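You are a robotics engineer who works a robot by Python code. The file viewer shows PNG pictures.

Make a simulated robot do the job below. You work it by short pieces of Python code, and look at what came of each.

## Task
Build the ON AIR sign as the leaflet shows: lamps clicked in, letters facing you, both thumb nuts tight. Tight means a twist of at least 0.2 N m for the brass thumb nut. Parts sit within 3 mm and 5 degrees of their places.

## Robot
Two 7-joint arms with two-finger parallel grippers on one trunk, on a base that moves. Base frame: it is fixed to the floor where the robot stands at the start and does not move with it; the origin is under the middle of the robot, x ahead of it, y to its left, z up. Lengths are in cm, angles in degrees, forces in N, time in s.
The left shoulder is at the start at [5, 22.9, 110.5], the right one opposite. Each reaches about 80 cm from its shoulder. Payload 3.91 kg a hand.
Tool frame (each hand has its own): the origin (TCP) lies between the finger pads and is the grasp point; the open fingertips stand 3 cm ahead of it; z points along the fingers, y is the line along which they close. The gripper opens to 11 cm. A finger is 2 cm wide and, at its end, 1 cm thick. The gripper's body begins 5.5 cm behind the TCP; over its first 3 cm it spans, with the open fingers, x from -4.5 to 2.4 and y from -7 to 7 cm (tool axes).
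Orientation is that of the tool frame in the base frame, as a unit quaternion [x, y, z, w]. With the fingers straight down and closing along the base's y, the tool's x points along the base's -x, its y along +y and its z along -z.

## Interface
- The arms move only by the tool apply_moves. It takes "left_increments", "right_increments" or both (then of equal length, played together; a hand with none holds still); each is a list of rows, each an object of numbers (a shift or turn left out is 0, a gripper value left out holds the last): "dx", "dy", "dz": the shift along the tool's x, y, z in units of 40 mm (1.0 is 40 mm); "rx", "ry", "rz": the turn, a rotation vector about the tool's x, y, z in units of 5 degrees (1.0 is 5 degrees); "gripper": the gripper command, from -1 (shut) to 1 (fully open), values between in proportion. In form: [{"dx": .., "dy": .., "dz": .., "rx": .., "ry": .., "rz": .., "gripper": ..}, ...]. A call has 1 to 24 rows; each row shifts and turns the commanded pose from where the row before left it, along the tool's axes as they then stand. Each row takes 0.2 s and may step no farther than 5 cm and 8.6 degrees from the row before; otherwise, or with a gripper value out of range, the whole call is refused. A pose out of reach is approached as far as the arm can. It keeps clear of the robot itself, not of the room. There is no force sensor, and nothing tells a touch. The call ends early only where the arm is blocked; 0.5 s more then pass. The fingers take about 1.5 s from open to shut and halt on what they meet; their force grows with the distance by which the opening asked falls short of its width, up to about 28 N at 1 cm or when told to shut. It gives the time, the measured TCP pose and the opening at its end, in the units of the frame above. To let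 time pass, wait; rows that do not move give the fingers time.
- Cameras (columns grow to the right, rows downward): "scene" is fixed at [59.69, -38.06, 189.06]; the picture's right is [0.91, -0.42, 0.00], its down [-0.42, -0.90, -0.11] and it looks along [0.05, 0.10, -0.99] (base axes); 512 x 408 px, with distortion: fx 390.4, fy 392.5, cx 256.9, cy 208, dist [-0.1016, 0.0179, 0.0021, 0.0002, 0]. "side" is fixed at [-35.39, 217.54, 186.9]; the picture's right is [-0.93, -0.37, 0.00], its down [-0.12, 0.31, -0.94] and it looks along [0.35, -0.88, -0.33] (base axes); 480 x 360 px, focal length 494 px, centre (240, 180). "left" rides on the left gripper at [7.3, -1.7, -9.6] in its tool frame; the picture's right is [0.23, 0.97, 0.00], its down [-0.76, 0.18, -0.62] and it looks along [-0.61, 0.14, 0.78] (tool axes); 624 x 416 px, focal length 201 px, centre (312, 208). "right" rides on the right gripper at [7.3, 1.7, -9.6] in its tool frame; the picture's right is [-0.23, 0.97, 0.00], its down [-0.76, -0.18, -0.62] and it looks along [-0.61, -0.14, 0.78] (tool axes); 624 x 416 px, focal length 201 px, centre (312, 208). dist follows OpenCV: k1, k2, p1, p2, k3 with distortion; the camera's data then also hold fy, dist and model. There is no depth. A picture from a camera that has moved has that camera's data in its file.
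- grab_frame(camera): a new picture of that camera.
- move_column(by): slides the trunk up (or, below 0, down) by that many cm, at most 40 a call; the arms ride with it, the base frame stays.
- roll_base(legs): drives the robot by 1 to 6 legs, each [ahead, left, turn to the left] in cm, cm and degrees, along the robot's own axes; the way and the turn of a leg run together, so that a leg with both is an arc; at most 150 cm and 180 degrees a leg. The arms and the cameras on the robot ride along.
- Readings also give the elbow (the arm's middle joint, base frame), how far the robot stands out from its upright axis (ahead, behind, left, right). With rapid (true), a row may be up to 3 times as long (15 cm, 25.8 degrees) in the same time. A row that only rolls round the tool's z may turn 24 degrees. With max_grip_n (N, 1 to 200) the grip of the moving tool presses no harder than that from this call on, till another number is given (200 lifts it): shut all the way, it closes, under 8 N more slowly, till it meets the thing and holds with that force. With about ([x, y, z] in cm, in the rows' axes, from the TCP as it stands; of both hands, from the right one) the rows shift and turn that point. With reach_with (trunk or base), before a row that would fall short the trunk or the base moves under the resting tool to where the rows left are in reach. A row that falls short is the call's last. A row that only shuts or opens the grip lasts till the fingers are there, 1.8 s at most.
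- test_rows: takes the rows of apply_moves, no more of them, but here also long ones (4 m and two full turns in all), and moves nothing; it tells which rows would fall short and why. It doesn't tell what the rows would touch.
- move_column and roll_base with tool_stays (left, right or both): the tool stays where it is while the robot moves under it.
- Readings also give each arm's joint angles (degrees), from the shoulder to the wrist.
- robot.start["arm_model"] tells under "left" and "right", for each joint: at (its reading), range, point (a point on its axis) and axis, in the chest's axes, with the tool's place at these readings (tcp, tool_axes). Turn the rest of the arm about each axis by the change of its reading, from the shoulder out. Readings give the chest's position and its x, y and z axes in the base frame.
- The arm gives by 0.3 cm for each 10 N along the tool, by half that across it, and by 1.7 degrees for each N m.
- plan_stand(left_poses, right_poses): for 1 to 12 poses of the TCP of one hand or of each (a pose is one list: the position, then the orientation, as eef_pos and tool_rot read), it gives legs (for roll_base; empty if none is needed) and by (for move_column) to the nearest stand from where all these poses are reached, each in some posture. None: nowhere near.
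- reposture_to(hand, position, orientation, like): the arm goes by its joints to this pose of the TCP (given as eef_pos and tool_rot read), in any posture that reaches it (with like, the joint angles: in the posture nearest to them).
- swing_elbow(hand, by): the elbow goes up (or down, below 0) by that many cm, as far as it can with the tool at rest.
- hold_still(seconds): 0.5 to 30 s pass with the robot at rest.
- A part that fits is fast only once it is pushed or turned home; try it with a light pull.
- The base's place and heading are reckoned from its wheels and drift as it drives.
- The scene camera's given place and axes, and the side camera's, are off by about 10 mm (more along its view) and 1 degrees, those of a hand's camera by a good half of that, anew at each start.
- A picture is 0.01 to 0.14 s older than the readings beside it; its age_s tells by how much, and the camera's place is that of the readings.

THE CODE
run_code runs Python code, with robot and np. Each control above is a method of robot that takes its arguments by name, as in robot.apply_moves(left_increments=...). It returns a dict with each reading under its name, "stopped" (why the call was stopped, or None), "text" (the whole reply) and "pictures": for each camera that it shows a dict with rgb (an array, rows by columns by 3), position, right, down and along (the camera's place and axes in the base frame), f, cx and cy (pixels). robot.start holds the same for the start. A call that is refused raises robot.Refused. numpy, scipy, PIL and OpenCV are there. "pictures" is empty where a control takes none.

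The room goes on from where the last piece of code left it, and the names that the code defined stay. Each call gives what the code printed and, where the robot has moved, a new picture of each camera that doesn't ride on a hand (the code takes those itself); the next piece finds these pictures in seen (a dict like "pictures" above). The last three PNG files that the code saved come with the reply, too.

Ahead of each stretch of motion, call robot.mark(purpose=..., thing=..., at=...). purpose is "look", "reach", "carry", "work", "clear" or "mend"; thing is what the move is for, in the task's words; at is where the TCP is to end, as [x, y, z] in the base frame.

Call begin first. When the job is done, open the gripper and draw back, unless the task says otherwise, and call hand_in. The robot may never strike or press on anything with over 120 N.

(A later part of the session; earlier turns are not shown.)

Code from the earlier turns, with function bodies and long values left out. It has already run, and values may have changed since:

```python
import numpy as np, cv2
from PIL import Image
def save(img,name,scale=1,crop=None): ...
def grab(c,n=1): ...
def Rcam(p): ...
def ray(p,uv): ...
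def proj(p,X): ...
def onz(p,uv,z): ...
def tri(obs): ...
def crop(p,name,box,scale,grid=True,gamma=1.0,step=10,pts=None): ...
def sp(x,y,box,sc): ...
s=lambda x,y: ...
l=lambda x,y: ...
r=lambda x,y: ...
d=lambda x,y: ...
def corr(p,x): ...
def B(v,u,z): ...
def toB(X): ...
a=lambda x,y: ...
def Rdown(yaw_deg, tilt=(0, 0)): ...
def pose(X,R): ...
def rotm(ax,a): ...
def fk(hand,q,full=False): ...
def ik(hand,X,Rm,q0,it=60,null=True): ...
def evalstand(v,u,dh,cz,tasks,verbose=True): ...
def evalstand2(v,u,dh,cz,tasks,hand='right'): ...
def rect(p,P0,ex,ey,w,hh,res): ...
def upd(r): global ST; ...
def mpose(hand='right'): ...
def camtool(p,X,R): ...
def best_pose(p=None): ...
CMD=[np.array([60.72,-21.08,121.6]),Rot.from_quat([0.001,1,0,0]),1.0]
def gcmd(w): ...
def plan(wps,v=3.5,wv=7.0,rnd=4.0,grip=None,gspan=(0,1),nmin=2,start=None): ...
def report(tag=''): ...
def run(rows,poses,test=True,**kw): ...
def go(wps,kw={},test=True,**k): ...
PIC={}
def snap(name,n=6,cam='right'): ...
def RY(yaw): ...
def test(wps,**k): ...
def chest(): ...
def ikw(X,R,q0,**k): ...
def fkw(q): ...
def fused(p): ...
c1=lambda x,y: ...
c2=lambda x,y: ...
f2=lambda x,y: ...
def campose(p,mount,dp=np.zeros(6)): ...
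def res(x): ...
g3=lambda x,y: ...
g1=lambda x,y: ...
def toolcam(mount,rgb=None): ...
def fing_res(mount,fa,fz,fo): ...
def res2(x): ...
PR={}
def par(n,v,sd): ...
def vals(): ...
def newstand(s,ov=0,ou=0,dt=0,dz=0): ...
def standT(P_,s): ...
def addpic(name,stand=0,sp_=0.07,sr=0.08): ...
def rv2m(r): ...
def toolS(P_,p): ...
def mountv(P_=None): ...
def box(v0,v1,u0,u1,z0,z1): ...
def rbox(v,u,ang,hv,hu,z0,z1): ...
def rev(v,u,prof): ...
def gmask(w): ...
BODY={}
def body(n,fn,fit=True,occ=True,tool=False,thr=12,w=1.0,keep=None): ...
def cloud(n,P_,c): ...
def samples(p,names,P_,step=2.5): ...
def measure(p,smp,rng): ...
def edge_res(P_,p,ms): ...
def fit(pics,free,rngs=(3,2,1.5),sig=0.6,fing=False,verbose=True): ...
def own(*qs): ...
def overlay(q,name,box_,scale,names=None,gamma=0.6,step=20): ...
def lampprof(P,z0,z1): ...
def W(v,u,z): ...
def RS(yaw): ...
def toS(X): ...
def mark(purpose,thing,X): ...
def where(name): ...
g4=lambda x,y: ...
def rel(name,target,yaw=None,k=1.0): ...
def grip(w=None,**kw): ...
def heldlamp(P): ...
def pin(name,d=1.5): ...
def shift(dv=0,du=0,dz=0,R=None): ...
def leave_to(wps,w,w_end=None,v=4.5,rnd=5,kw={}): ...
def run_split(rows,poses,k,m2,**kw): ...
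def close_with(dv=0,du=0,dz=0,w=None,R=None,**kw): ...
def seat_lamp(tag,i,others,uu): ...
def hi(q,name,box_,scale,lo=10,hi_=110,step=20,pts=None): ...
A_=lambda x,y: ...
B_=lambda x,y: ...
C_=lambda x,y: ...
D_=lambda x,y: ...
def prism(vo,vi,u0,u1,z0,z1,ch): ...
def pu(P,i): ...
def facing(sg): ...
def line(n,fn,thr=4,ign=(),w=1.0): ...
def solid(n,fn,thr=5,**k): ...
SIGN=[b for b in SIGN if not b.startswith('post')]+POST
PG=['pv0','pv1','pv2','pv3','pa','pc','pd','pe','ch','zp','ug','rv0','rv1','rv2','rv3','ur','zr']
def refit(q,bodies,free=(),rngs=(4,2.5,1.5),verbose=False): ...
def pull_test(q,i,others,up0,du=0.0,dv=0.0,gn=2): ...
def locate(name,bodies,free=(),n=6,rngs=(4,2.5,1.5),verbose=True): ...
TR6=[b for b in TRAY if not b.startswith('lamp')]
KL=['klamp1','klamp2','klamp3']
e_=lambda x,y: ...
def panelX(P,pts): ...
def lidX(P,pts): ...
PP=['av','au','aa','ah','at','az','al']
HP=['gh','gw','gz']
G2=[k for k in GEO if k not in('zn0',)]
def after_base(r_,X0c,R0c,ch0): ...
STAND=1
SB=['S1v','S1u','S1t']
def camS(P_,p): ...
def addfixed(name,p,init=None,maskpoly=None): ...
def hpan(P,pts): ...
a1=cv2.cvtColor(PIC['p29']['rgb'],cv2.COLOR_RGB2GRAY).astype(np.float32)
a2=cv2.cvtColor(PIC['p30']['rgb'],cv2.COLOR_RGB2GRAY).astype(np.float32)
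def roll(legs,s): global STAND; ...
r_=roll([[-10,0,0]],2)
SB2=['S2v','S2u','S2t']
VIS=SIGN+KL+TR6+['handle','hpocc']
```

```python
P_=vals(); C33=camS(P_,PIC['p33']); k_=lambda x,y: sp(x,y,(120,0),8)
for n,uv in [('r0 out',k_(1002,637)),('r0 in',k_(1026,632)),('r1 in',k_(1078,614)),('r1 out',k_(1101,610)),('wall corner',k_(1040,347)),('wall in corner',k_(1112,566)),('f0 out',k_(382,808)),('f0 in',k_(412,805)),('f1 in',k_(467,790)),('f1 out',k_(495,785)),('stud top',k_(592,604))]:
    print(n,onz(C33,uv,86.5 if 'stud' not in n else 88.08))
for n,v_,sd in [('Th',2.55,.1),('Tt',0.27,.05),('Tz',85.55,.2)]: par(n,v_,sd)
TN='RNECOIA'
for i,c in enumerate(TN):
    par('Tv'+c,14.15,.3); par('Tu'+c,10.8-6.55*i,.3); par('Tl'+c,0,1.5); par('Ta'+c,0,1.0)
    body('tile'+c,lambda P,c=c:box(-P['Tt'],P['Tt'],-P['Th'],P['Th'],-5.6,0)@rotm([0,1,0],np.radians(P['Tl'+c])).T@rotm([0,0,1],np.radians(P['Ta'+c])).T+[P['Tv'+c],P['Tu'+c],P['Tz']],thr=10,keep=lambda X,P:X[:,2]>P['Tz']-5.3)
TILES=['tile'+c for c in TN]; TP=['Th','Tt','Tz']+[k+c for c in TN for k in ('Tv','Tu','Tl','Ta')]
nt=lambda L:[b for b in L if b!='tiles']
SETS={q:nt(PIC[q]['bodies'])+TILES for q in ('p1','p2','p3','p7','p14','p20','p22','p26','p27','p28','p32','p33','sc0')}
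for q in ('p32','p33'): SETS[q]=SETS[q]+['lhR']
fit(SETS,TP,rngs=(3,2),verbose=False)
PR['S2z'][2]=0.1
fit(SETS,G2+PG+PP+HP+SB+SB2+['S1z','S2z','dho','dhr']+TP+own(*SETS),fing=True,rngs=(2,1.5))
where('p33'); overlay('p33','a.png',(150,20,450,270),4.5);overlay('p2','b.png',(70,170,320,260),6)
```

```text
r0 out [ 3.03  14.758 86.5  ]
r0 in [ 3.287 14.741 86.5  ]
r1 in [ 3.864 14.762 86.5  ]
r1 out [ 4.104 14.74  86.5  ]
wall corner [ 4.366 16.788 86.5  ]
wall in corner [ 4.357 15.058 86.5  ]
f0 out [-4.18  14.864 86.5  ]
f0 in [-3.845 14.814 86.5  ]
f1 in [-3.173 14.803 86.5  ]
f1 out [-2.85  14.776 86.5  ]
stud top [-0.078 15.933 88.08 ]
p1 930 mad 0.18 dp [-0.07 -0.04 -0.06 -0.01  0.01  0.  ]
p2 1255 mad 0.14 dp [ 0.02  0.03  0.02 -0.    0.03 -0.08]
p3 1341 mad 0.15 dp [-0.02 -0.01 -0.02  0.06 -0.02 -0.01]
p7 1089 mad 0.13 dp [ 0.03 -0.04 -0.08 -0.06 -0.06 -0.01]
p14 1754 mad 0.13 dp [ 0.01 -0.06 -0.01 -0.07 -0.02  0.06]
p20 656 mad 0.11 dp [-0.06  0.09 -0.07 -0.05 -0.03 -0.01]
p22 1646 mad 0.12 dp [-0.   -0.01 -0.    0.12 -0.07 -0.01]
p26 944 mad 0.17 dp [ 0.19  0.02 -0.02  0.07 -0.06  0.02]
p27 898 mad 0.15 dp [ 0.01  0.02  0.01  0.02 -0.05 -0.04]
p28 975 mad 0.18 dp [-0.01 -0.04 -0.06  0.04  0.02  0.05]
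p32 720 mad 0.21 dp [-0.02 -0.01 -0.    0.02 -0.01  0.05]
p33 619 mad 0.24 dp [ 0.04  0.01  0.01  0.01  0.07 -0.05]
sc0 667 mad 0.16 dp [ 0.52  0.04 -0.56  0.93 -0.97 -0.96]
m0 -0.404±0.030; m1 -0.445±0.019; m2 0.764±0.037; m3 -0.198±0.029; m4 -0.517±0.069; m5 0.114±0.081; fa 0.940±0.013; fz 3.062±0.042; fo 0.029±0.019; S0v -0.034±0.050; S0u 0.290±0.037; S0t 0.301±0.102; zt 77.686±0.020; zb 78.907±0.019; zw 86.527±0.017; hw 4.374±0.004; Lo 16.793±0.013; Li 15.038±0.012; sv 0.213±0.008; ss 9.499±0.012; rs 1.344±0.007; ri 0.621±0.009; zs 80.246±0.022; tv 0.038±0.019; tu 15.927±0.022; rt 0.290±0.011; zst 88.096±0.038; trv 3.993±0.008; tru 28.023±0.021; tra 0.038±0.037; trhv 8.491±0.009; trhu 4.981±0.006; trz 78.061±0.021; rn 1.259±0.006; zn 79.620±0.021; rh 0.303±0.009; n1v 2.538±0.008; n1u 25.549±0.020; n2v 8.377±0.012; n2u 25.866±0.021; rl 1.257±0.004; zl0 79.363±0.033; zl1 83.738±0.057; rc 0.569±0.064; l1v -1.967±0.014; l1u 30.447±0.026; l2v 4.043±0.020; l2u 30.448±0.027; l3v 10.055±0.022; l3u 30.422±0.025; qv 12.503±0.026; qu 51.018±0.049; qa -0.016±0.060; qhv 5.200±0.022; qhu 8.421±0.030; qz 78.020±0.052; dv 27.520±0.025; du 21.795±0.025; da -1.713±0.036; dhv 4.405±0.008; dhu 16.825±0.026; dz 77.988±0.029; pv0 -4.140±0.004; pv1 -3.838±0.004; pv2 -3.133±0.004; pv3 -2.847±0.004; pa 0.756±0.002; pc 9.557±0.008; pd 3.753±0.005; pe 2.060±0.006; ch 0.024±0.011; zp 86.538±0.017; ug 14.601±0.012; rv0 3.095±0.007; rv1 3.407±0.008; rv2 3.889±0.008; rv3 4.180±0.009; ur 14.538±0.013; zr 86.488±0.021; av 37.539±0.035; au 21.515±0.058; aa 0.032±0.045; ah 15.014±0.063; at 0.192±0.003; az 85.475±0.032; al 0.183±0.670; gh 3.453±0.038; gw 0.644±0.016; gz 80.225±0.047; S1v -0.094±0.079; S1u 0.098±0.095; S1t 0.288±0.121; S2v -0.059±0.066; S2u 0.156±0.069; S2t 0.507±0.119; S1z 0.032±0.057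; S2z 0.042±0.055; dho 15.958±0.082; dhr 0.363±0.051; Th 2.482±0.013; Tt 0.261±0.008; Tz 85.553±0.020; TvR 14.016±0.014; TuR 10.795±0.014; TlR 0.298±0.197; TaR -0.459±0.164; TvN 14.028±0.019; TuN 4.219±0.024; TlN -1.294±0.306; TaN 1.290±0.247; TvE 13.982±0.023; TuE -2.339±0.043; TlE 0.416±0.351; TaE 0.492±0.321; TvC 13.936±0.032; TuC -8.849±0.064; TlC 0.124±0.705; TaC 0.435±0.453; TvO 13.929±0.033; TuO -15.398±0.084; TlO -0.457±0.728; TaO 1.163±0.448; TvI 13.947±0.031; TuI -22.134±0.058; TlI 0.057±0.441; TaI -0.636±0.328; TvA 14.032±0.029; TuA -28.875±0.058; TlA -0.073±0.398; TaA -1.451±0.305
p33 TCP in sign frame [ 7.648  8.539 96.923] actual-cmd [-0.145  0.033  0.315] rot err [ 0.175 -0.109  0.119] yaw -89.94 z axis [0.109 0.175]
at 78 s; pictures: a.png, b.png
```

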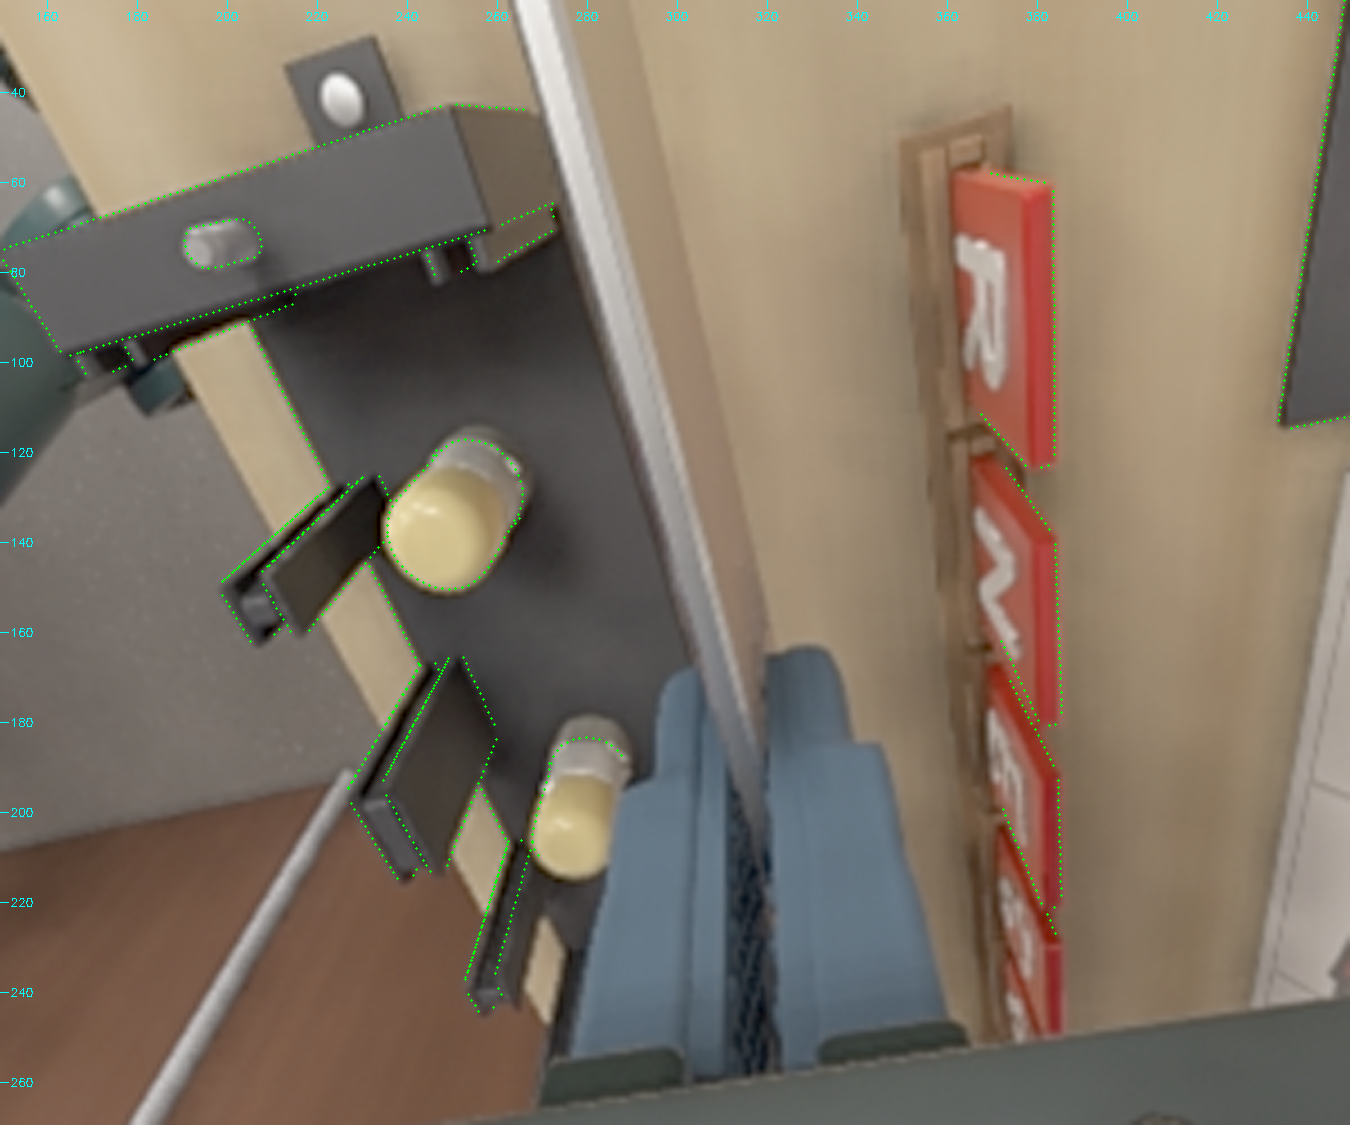

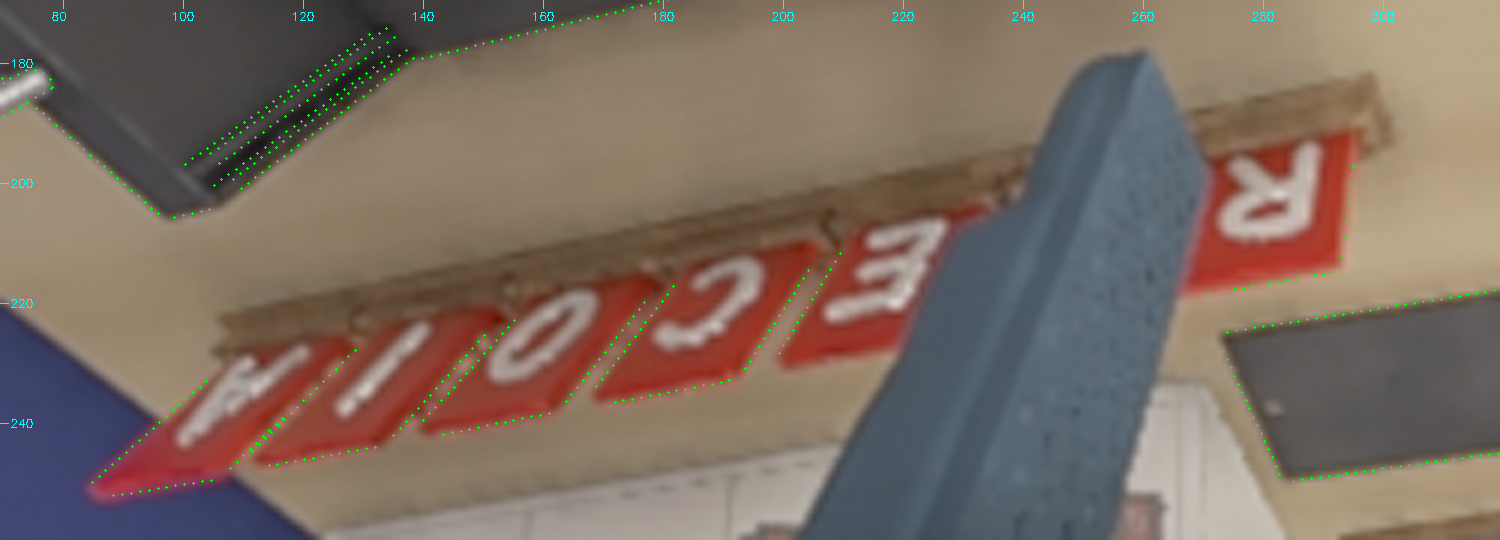

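```python
VIS=nt(SIGN+KL+TR6)+TILES+['handle','hpocc']
PV=3.60
go([rel('p33',(PV,0.08,95.3),-90,k=0.6),rel('p33',(PV,0.08,94.7),-90,k=0.6)],v=3,rnd=0.5)
X,R=locate('p34',VIS)
fit({'p34':['hptop']},['by','bz','brz','bt','bry'])
def ends(q):
    P_=vals(); X,R=toolS(P_,PIC[q]); E=hpan(P_,[[15,0,7.5],[-15,0,7.5]])@R.T+X; print('bottom corners',E[0],E[1]); return E
ends('p34')
overlay('p34','a.png',(0,0,624,416),2.4,names=VIS+['hptop','hpbot'])
```

```text
t 80.5 stop None | at [ 3.42  0.29 94.76] meas-cmd [-0.21  0.04  0.21] rot [ 0.39 -0.26  0.23] w 0.37 | q [82.7, 89.1, -101.9, 124.7, -101.4, 74.1, -33.3] elbow [-14. -23. 122.] chest z 122.98
p34 539 mad 0.30 dp [ 0.04 -0.05 -0.02 -0.    0.08 -0.01]

p34 TCP in sign frame [ 3.596  0.041 94.72 ] actual-cmd [-0.091 -0.019  0.209] rot err [ 0.299 -0.228  0.176] yaw -89.89 z axis [0.162 0.194]
p34 148 mad 0.09 dp [ 0.04 -0.05 -0.02 -0.    0.08 -0.01]
by 0.013±0.009; bz 0.190±0.030; brz 0.027±0.081; bt 0.175±0.002; bry -0.033±0.298
bottom corners [ 3.61  14.982 87.072] [  3.651 -15.017  86.988]
at 81 s; pictures: scene, side, a.png
```

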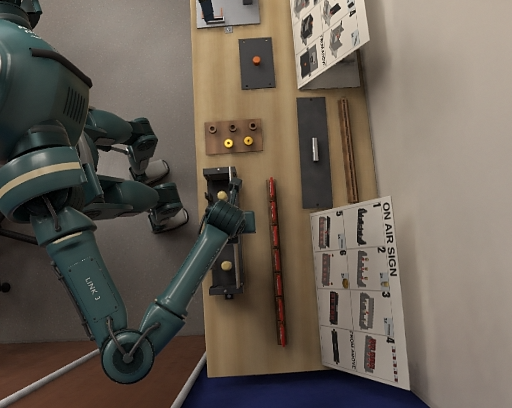

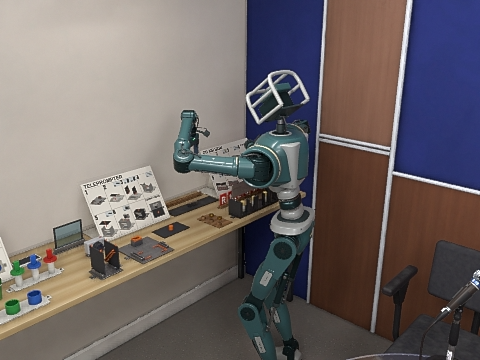

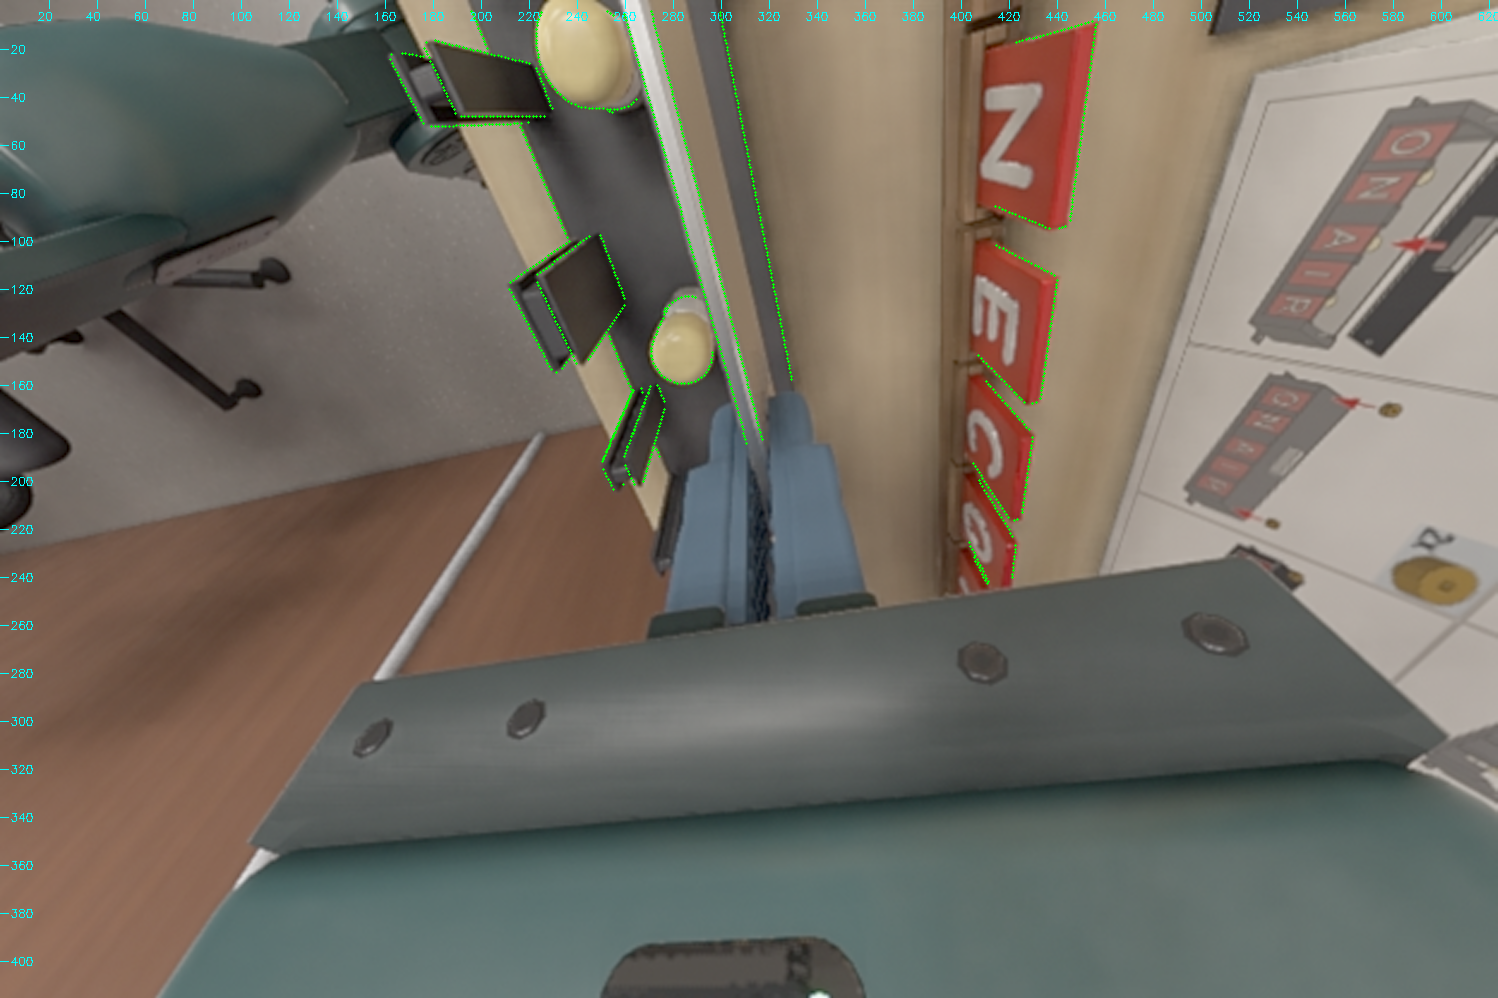

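```python
refit('p34',SIGN+KL+['hpocc']); ends('p34')
BODY['hpbot']['ign']=('hpocc',); PR['brx'][2]=0.5
fit({'p34':['hptop','hpbot'],'p33':['hptop','hpbot'],'p32':['hptop','hpbot']},['by','bz','brz','bt','bry','brx'])
E=ends('p34')
def scene_now(name,n=8):
    p=grab('scene',n); addfixed(name,p,init=[PR[f'sc0_{i}'][0] for i in range(6)]); return PIC[name]
p=scene_now('sc1'); P_=vals(); X,R=toolS(P_,PIC['p34'])
pts=hpan(P_,[[a_,0,c_] for a_ in (15,-15) for c_ in (0,7.5)])@R.T+X
c=camS(P_,p); uv=proj(c,pts); print(uv)
im=p['rgb']
a1=crop(im,'a.png',(205,150,255,195),16,gamma=0.6,pts=uv,step=5)
a2=crop(im,'b.png',(210,265,260,310),16,gamma=0.6,pts=uv,step=5)
Image.fromarray(np.hstack([a1,a2])).save('a.png')
overlay('p34','b.png',(150,0,350,200),5,names=SIGN+KL+['hpocc','hptop','hpbot'])
```

```text
p34 TCP in sign frame [ 3.592  0.029 94.749] actual-cmd [-0.095 -0.031  0.238] rot err [ 0.282 -0.254  0.107] yaw -89.96 z axis [0.189 0.177]
bottom corners [ 3.627 14.968 87.096] [  3.632 -15.032  87.021]
p34 204 mad 0.09 dp [ 0.03 -0.06  0.01 -0.03  0.06 -0.08]
p33 204 mad 0.06 dp [ 0.04  0.01  0.01  0.01  0.07 -0.05]
p32 189 mad 0.08 dp [-0.02 -0.01 -0.    0.02 -0.01  0.05]
by 0.018±0.006; bz 0.190±0.030; brz -0.023±0.050; bt 0.174±0.001; bry -0.053±0.290; brx 0.160±0.034
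bottom corners [ 3.598 14.965 87.091] [  3.629 -15.035  87.026]
[[229.458 165.806]
 [231.815 172.343]
 [237.1   288.348]
 [238.991 286.135]]
at 81 s; pictures: a.png, b.png
```

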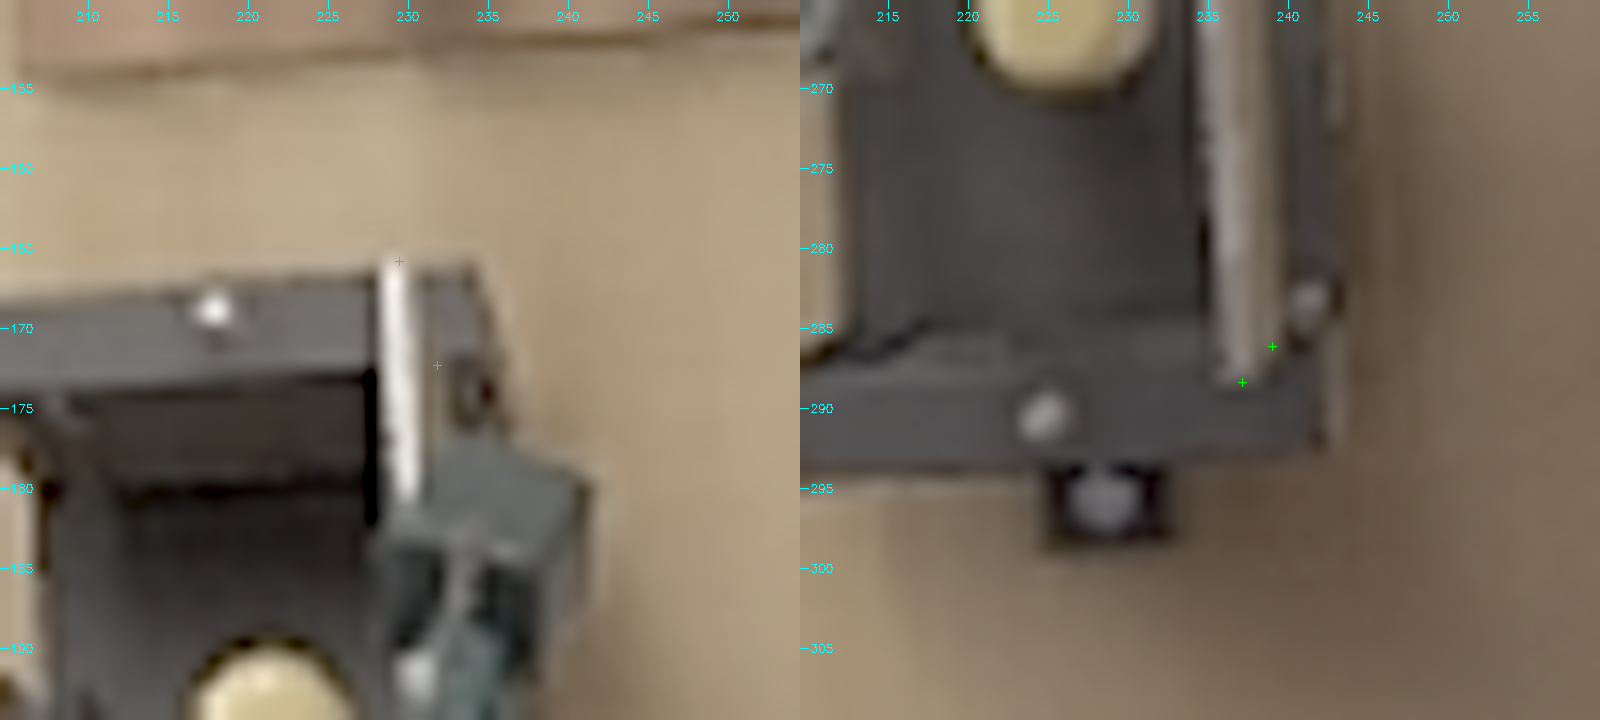

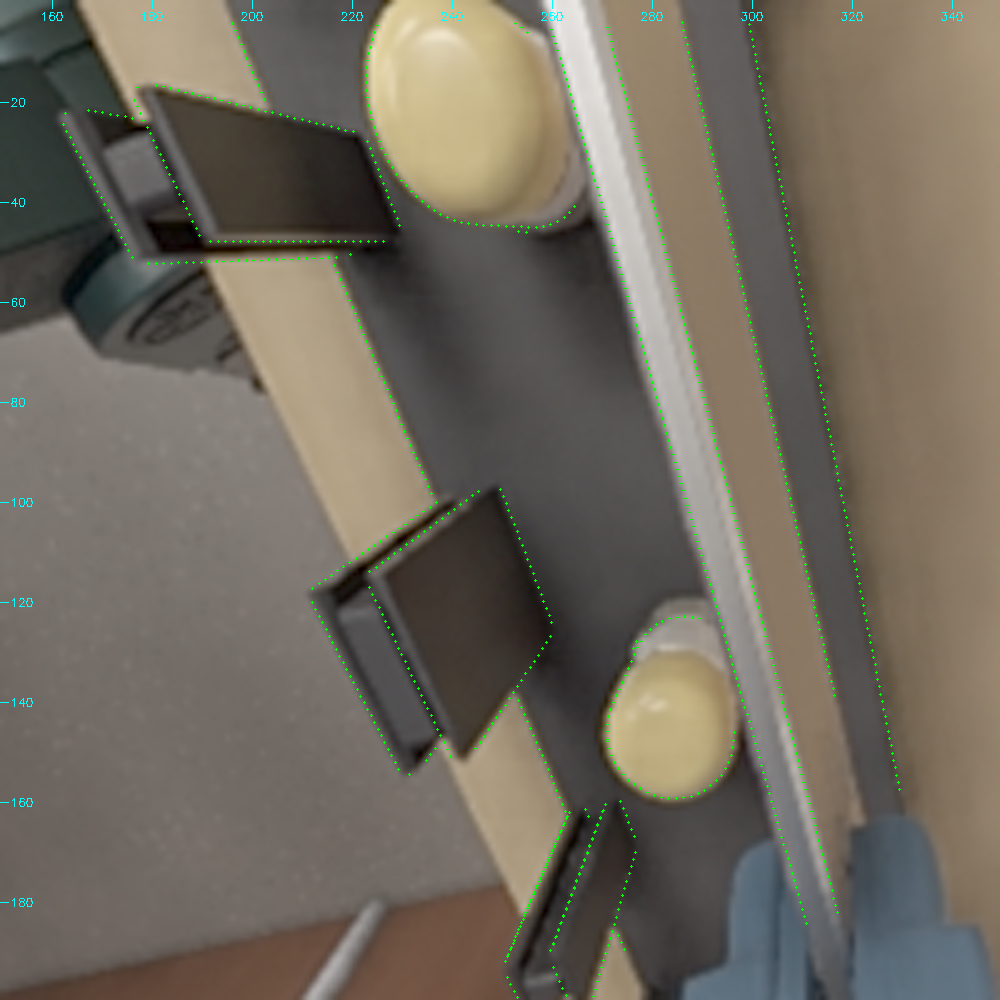

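```python
go([shift(0,0.03,-1.3)],v=0.4)
X,R=locate('p35',SIGN+KL+['hpocc'])
fit({'p35':['hptop','hpbot']},['by','bz','brz','bry','brx']); ends('p35')
def panel_scene(tag,q):
    p=scene_now(tag); P_=vals(); X,R=toolS(P_,PIC[q])
    pts=hpan(P_,[[a_,0,0] for a_ in (15,-15)])@R.T+X; uv=proj(camS(P_,p),pts); im=p['rgb']
    a1=crop(im,'a.png',(205,150,255,195),12,gamma=0.6,pts=uv,step=5); a2=crop(im,'a.png',(210,265,260,310),12,gamma=0.6,pts=uv,step=5)
    Image.fromarray(np.hstack([a1,a2])).save('a.png')
panel_scene('sc2','p35')
d_=np.abs(PIC['p35']['rgb'].astype(int)-PIC['p34']['rgb'].astype(int)).astype(np.uint8)
Image.fromarray(np.hstack([crop(PIC[q],'b.png',(240,0,350,260),3.5,gamma=0.7,step=20) for q in('p34','p35')])).save('b.png')
```

```text
t 82.1 stop None | at [ 3.5   0.28 93.47] meas-cmd [-0.13  0.    0.22] rot [ 0.26 -0.45 -0.03] w 0.37 | q [81.1, 88.5, -102.9, 124.1, -103.1, 71.8, -32.6] elbow [-13. -23. 122.] chest z 122.98
p35 412 mad 0.27 dp [ 0.02 -0.06  0.01 -0.01  0.06 -0.06]

p35 TCP in sign frame [ 3.555  0.033 93.473] actual-cmd [-0.132 -0.057  0.262] rot err [ 0.237 -0.433 -0.032] yaw -90.10 z axis [0.368 0.131]
p35 205 mad 0.06 dp [ 0.02 -0.06  0.01 -0.01  0.06 -0.06]
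by 0.019±0.008; bz 0.188±0.029; brz 0.053±0.070; bry -0.020±0.283; brx 0.065±0.050
bottom corners [ 3.655 14.968 85.814] [  3.573 -15.032  85.756]
at 82 s; pictures: scene, side, a.png, b.png
```

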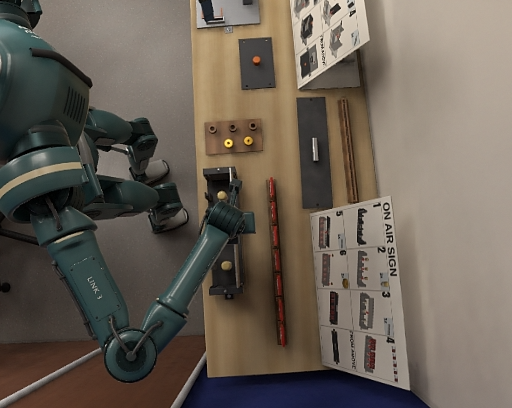

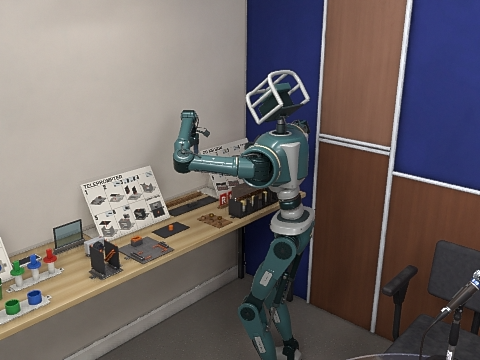

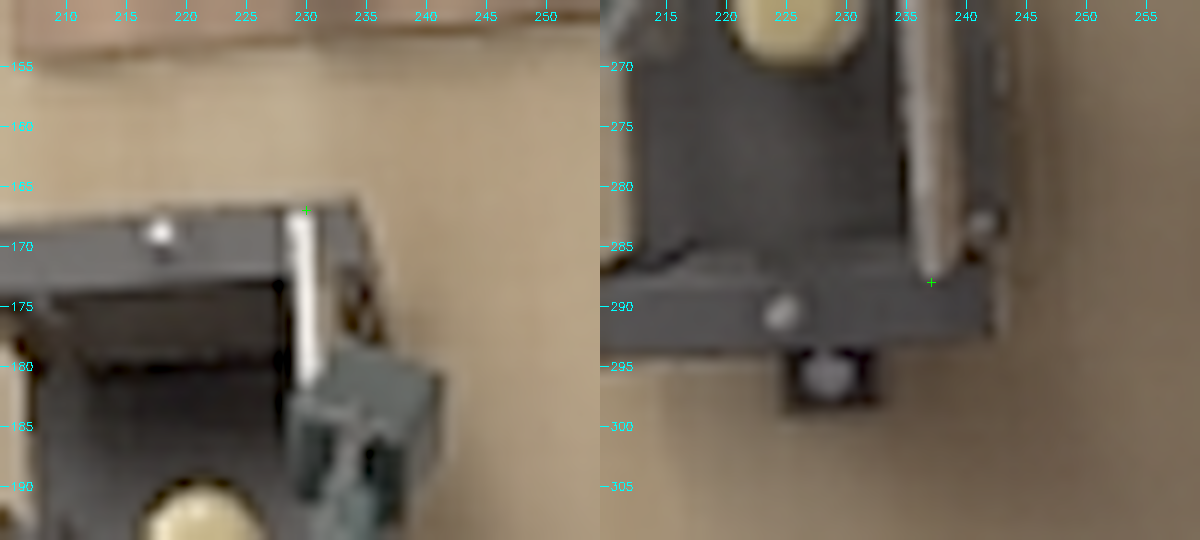

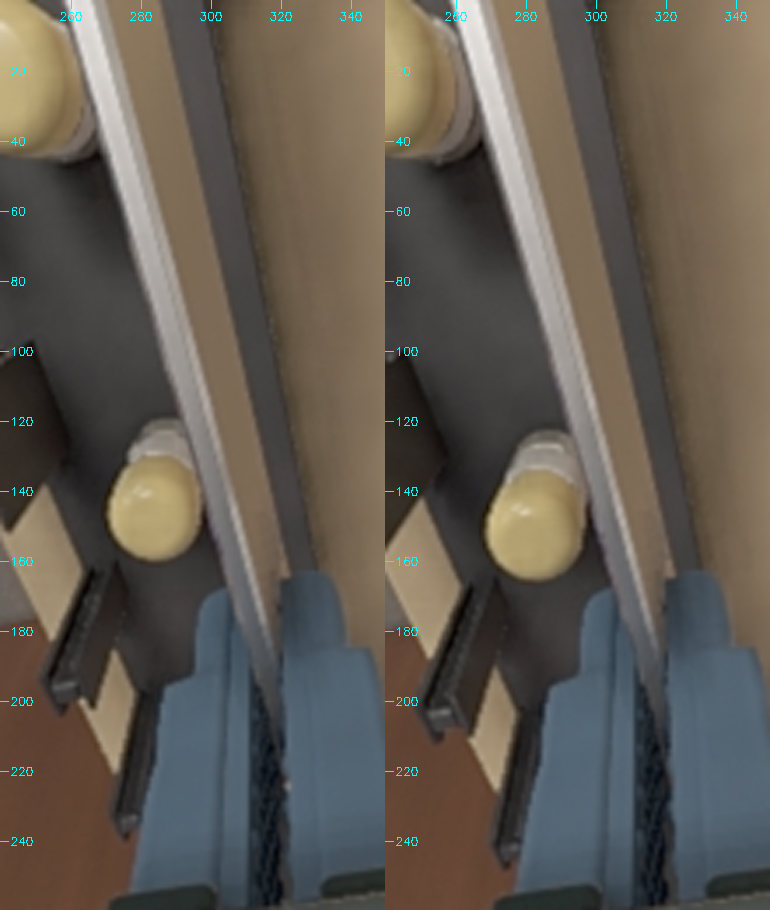

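```python
Xc,Rc2=rel('p35',(PV,0.05,86.5),-90,k=0.7)
go([(Xc,Rc2)],v=1.4)
X,R=locate('p36',SIGN+KL+['hpocc'])
fit({'p36':['hptop']},['by','bz','brz','bry']); ends('p36')
panel_scene('sc3','p36'); overlay('p36','b.png',(0,0,624,416),2.2,names=SIGN+KL+['hpocc','hptop','hpbot'])
```

```text
t 83.8 stop None | at [ 3.43  0.35 86.69] meas-cmd [-0.2   0.07  0.33] rot [ 0.45 -0.5  -0.12] w 0.37 | q [73.0, 82.5, -107.1, 117.4, -109.4, 61.2, -30.1] elbow [-11. -21. 121.] chest z 122.88
p36 593 mad 0.29 dp [ 0.03  0.05  0.06 -0.05  0.08 -0.11]

p36 TCP in sign frame [ 3.598  0.058 86.695] actual-cmd [-0.094 -0.032  0.379] rot err [ 0.314 -0.381 -0.248] yaw -90.22 z axis [0.078 0.149]
p36 149 mad 0.08 dp [ 0.03  0.05  0.06 -0.05  0.08 -0.11]
by 0.011±0.009; bz 0.178±0.029; brz 0.076±0.082; bry 0.081±0.286
bottom corners [ 3.69  15.008 79.077] [  3.533 -14.991  78.957]
at 84 s; pictures: scene, side, a.png, b.png
```

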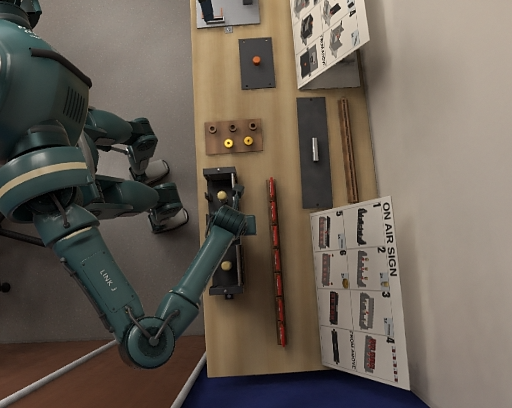

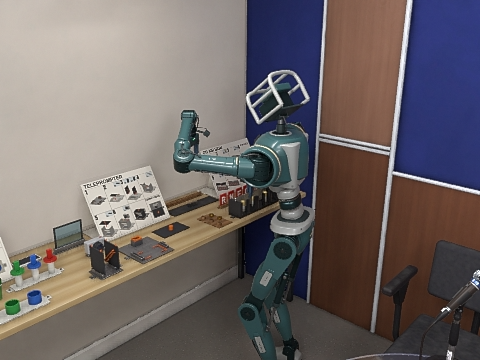

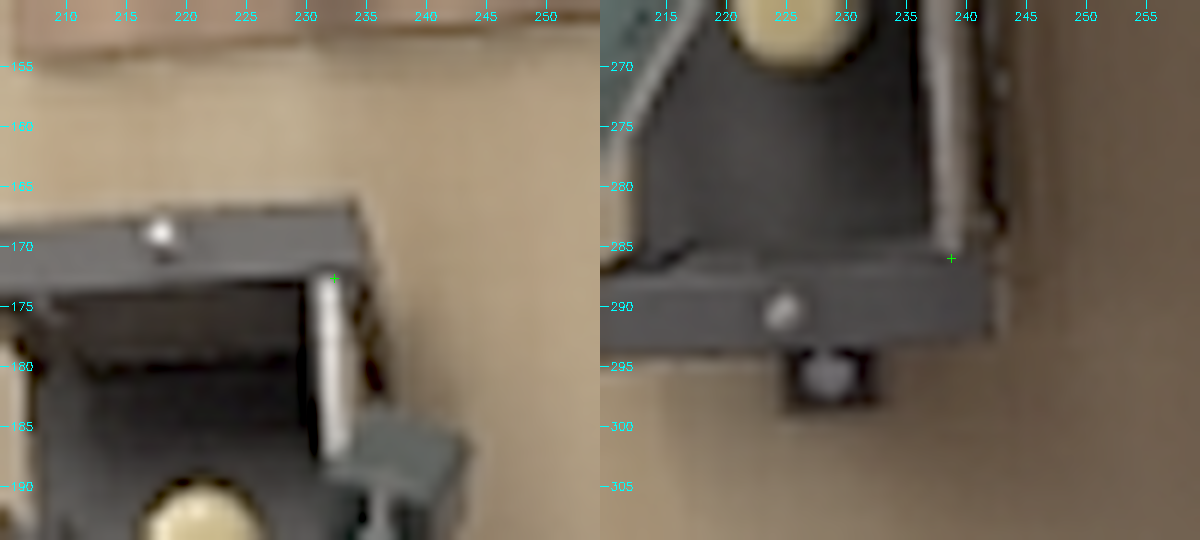

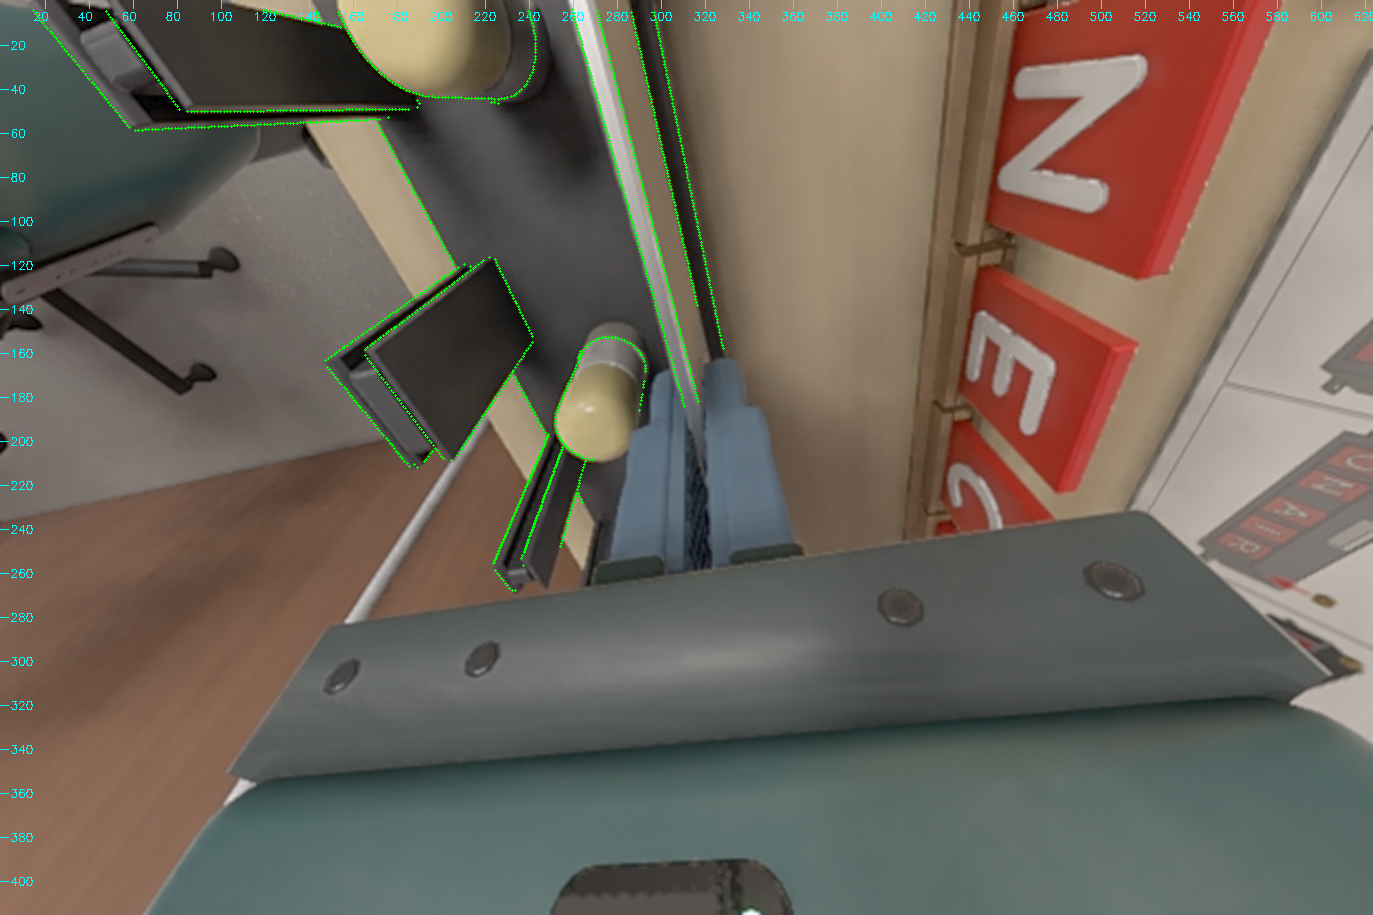

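```python
go([shift(0,0,-0.3)],v=0.3,nmin=1)
mark('clear','back panel',W(3.6,0,92))
run([dict(gripper=gcmd(1.3))],[(CMD[0],CMD[1])],test=False)
body('panel',lambda P:box(P['Pv']-0.19,P['Pv']+0.19,-14.95,14.95,78.95,P['Pz']),thr=8,w=0.5); par('Pv',3.6,.05); par('Pz',86.45,.2)
P_=vals(); c='O'; tv,tu=P_['Tv'+c],P_['Tu'+c]
GZ=86.35
mark('reach','letter O',W(tv,tu,GZ))
go([(W(3.65,0,92),RS(-90)),(W(tv+0.05,tu,92),RS(-90)),(W(tv+0.05,tu,GZ-0.1),RS(-90))],v=4,rnd=[2,2.2],grip=gcmd(2.4),gspan=(0.3,0.6))
left=list(TN)
def tilebodies(): return ['tile'+c for c in left]
INS=[]
def scenebodies(): return SIGN+KL+['panel']+tilebodies()+INS
X,R=locate('t1',scenebodies(),free=[k+c for k in('Tv','Tu','Tl','Ta')])
overlay('t1','a.png',(0,0,624,416),2.4)
```

```text
t 84.7 stop None | at [ 3.44  0.35 86.69] meas-cmd [-0.19  0.08  0.63] rot [ 0.42 -0.34 -0.12] w 0.37 | q [72.9, 82.5, -107.0, 117.3, -109.3, 61.2, -30.2] elbow [-11. -21. 121.] chest z 122.88
 t 85.6 stop None | at [ 3.54  0.45 86.07] meas-cmd [-0.09  0.18  0.01] rot [-0.17  0.21 -0.12] w 1.26 | q [72.5, 81.5, -107.3, 116.5, -109.4, 61.2, -29.9] elbow [-11. -21. 120.] chest z 122.94
 t 88.1 stop None | at [ 14.05 -15.04  86.72] meas-cmd [-0.01  0.08  0.43] rot [ 0.28 -0.2  -0.26] w 2.38 | q [74.3, 82.9, -105.4, 81.9, -87.1, 58.8, -71.8] elbow [-11. -21. 121.] chest z 122.91
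t1 415 mad 0.18 dp [-0.08 -0.02 -0.09 -0.02 -0.05  0.15]
TvO 13.957±0.009; TuO -15.477±0.056; TlO -0.490±0.341; TaO 0.763±0.221
t1 TCP in sign frame [ 13.908 -15.369  86.545] actual-cmd [-0.07   0.028  0.295] rot err [ 0.276 -0.274 -0.049] yaw -90.05 z axis [0.274 0.276]
at 88 s; pictures: scene, side, a.png
```

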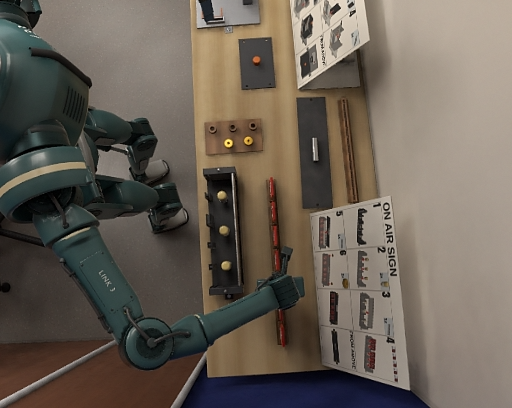

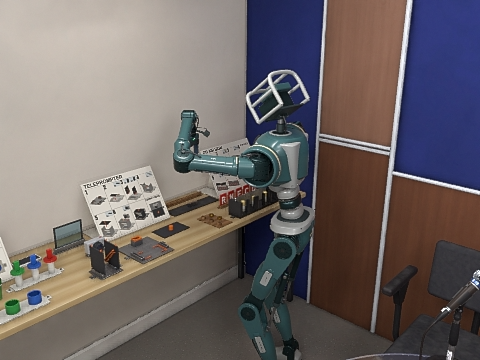

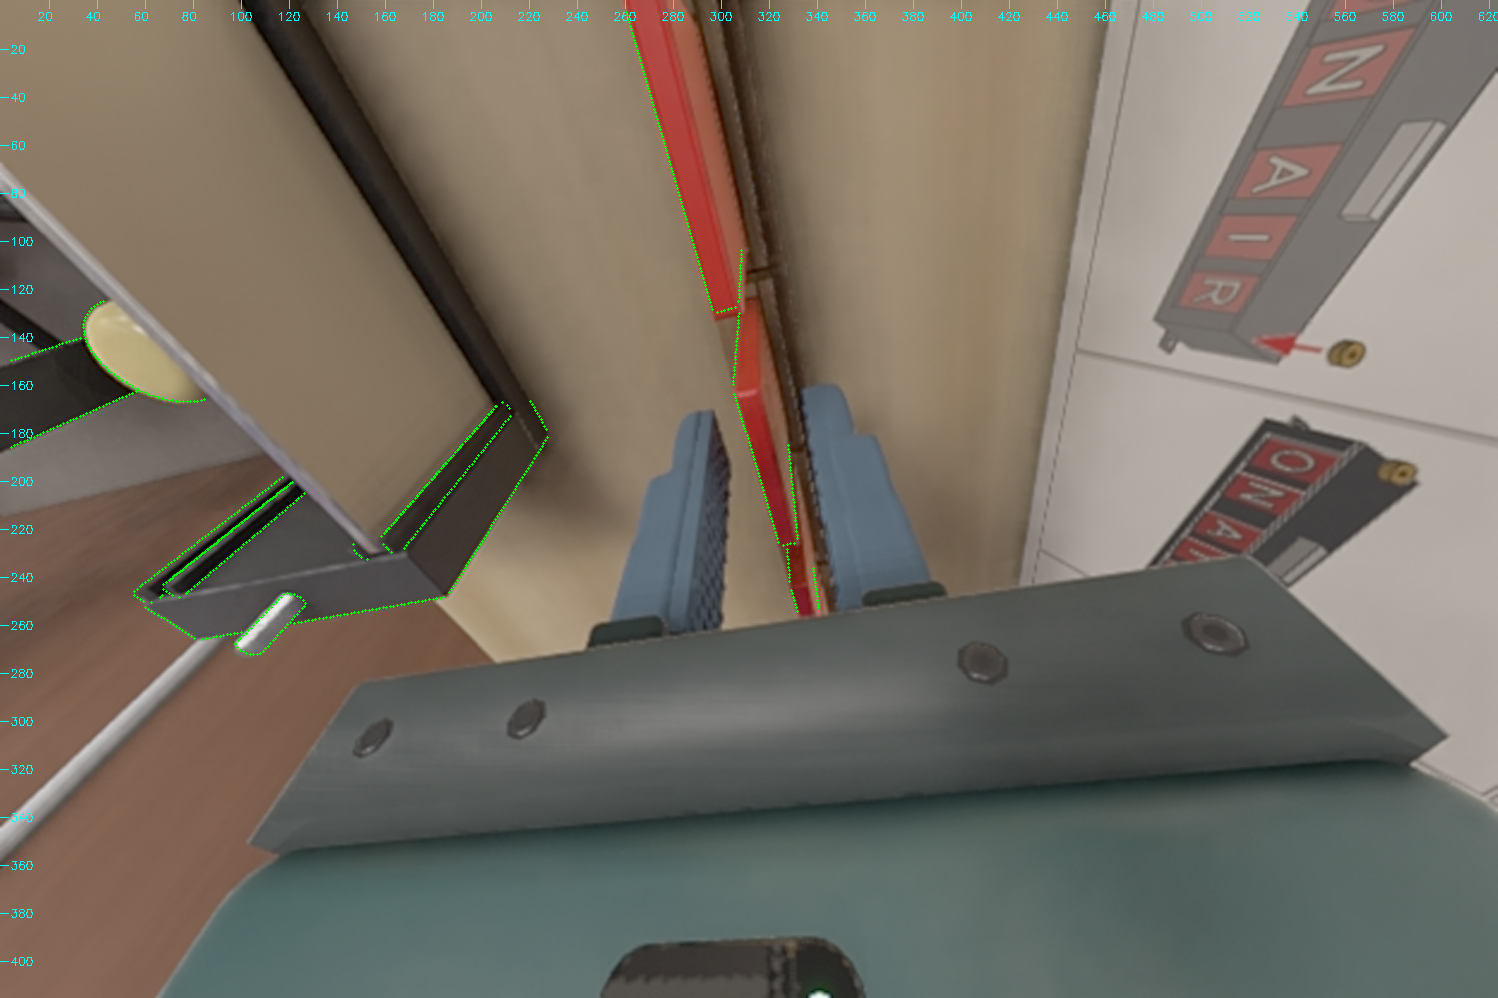

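```python
close_with(0.05,-0.08,-0.2,w=1.2)
for n,v_,sd in [('TH',7.5,0.05)]: par(n,v_,sd)
def reset_held(X,R,c):
    P_=vals(); cen=R.T@(np.array([P_['Tv'+c],P_['Tu'+c],P_['Tz']])-X)
    for n,v_,sd in [('tx',cen[0],0.1),('ty',0,.05),('tz',cen[2],.05),('trx',0,0.5),('try',0,0.5),('trz',0,0.7)]: par(n,v_,sd)
    print('tile top centre in tool',cen)
def htile(P,pts): return np.array(pts,float)@rv2m(np.radians([P['trx'],P['try'],P['trz']])).T+[P['tx'],P['ty'],P['tz']]
body('htile',lambda P:htile(P,box(-P['Th'],P['Th'],-P['Tt'],P['Tt'],0,P['TH'])),tool=True,thr=7,keep=lambda X,P:X[:,0]>1.2); BODY['htile']['nomask']=True
body('htocc',lambda P:htile(P,box(-P['Th'],P['Th'],-P['Tt']-.05,P['Tt']+.05,0,P['TH'])),tool=True,fit=False)
left.remove('O')
X,R=locate('t2',scenebodies()); reset_held(X,R,'O')
overlay('t2','a.png',(270,100,370,260),7,names=['htile'])
```

```text
t 89.4 stop None | at [ 13.83 -15.2   86.22] meas-cmd [-0.27 -0.01  0.13] rot [ 0.25 -0.04 -0.26] w 0.68 | q [73.8, 82.6, -105.5, 81.4, -86.8, 58.4, -72.2] elbow [-11. -21. 121.] chest z 122.91
t2 336 mad 0.16 dp [-0.01 -0.01  0.05 -0.03 -0.05  0.11]

t2 TCP in sign frame [ 13.846 -15.514  86.201] actual-cmd [-0.183 -0.036  0.151] rot err [ 0.236 -0.113 -0.092] yaw -90.09 z axis [0.113 0.236]
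tile top centre in tool [0.035 0.11  0.649]
at 89 s; pictures: scene, side, a.png
```

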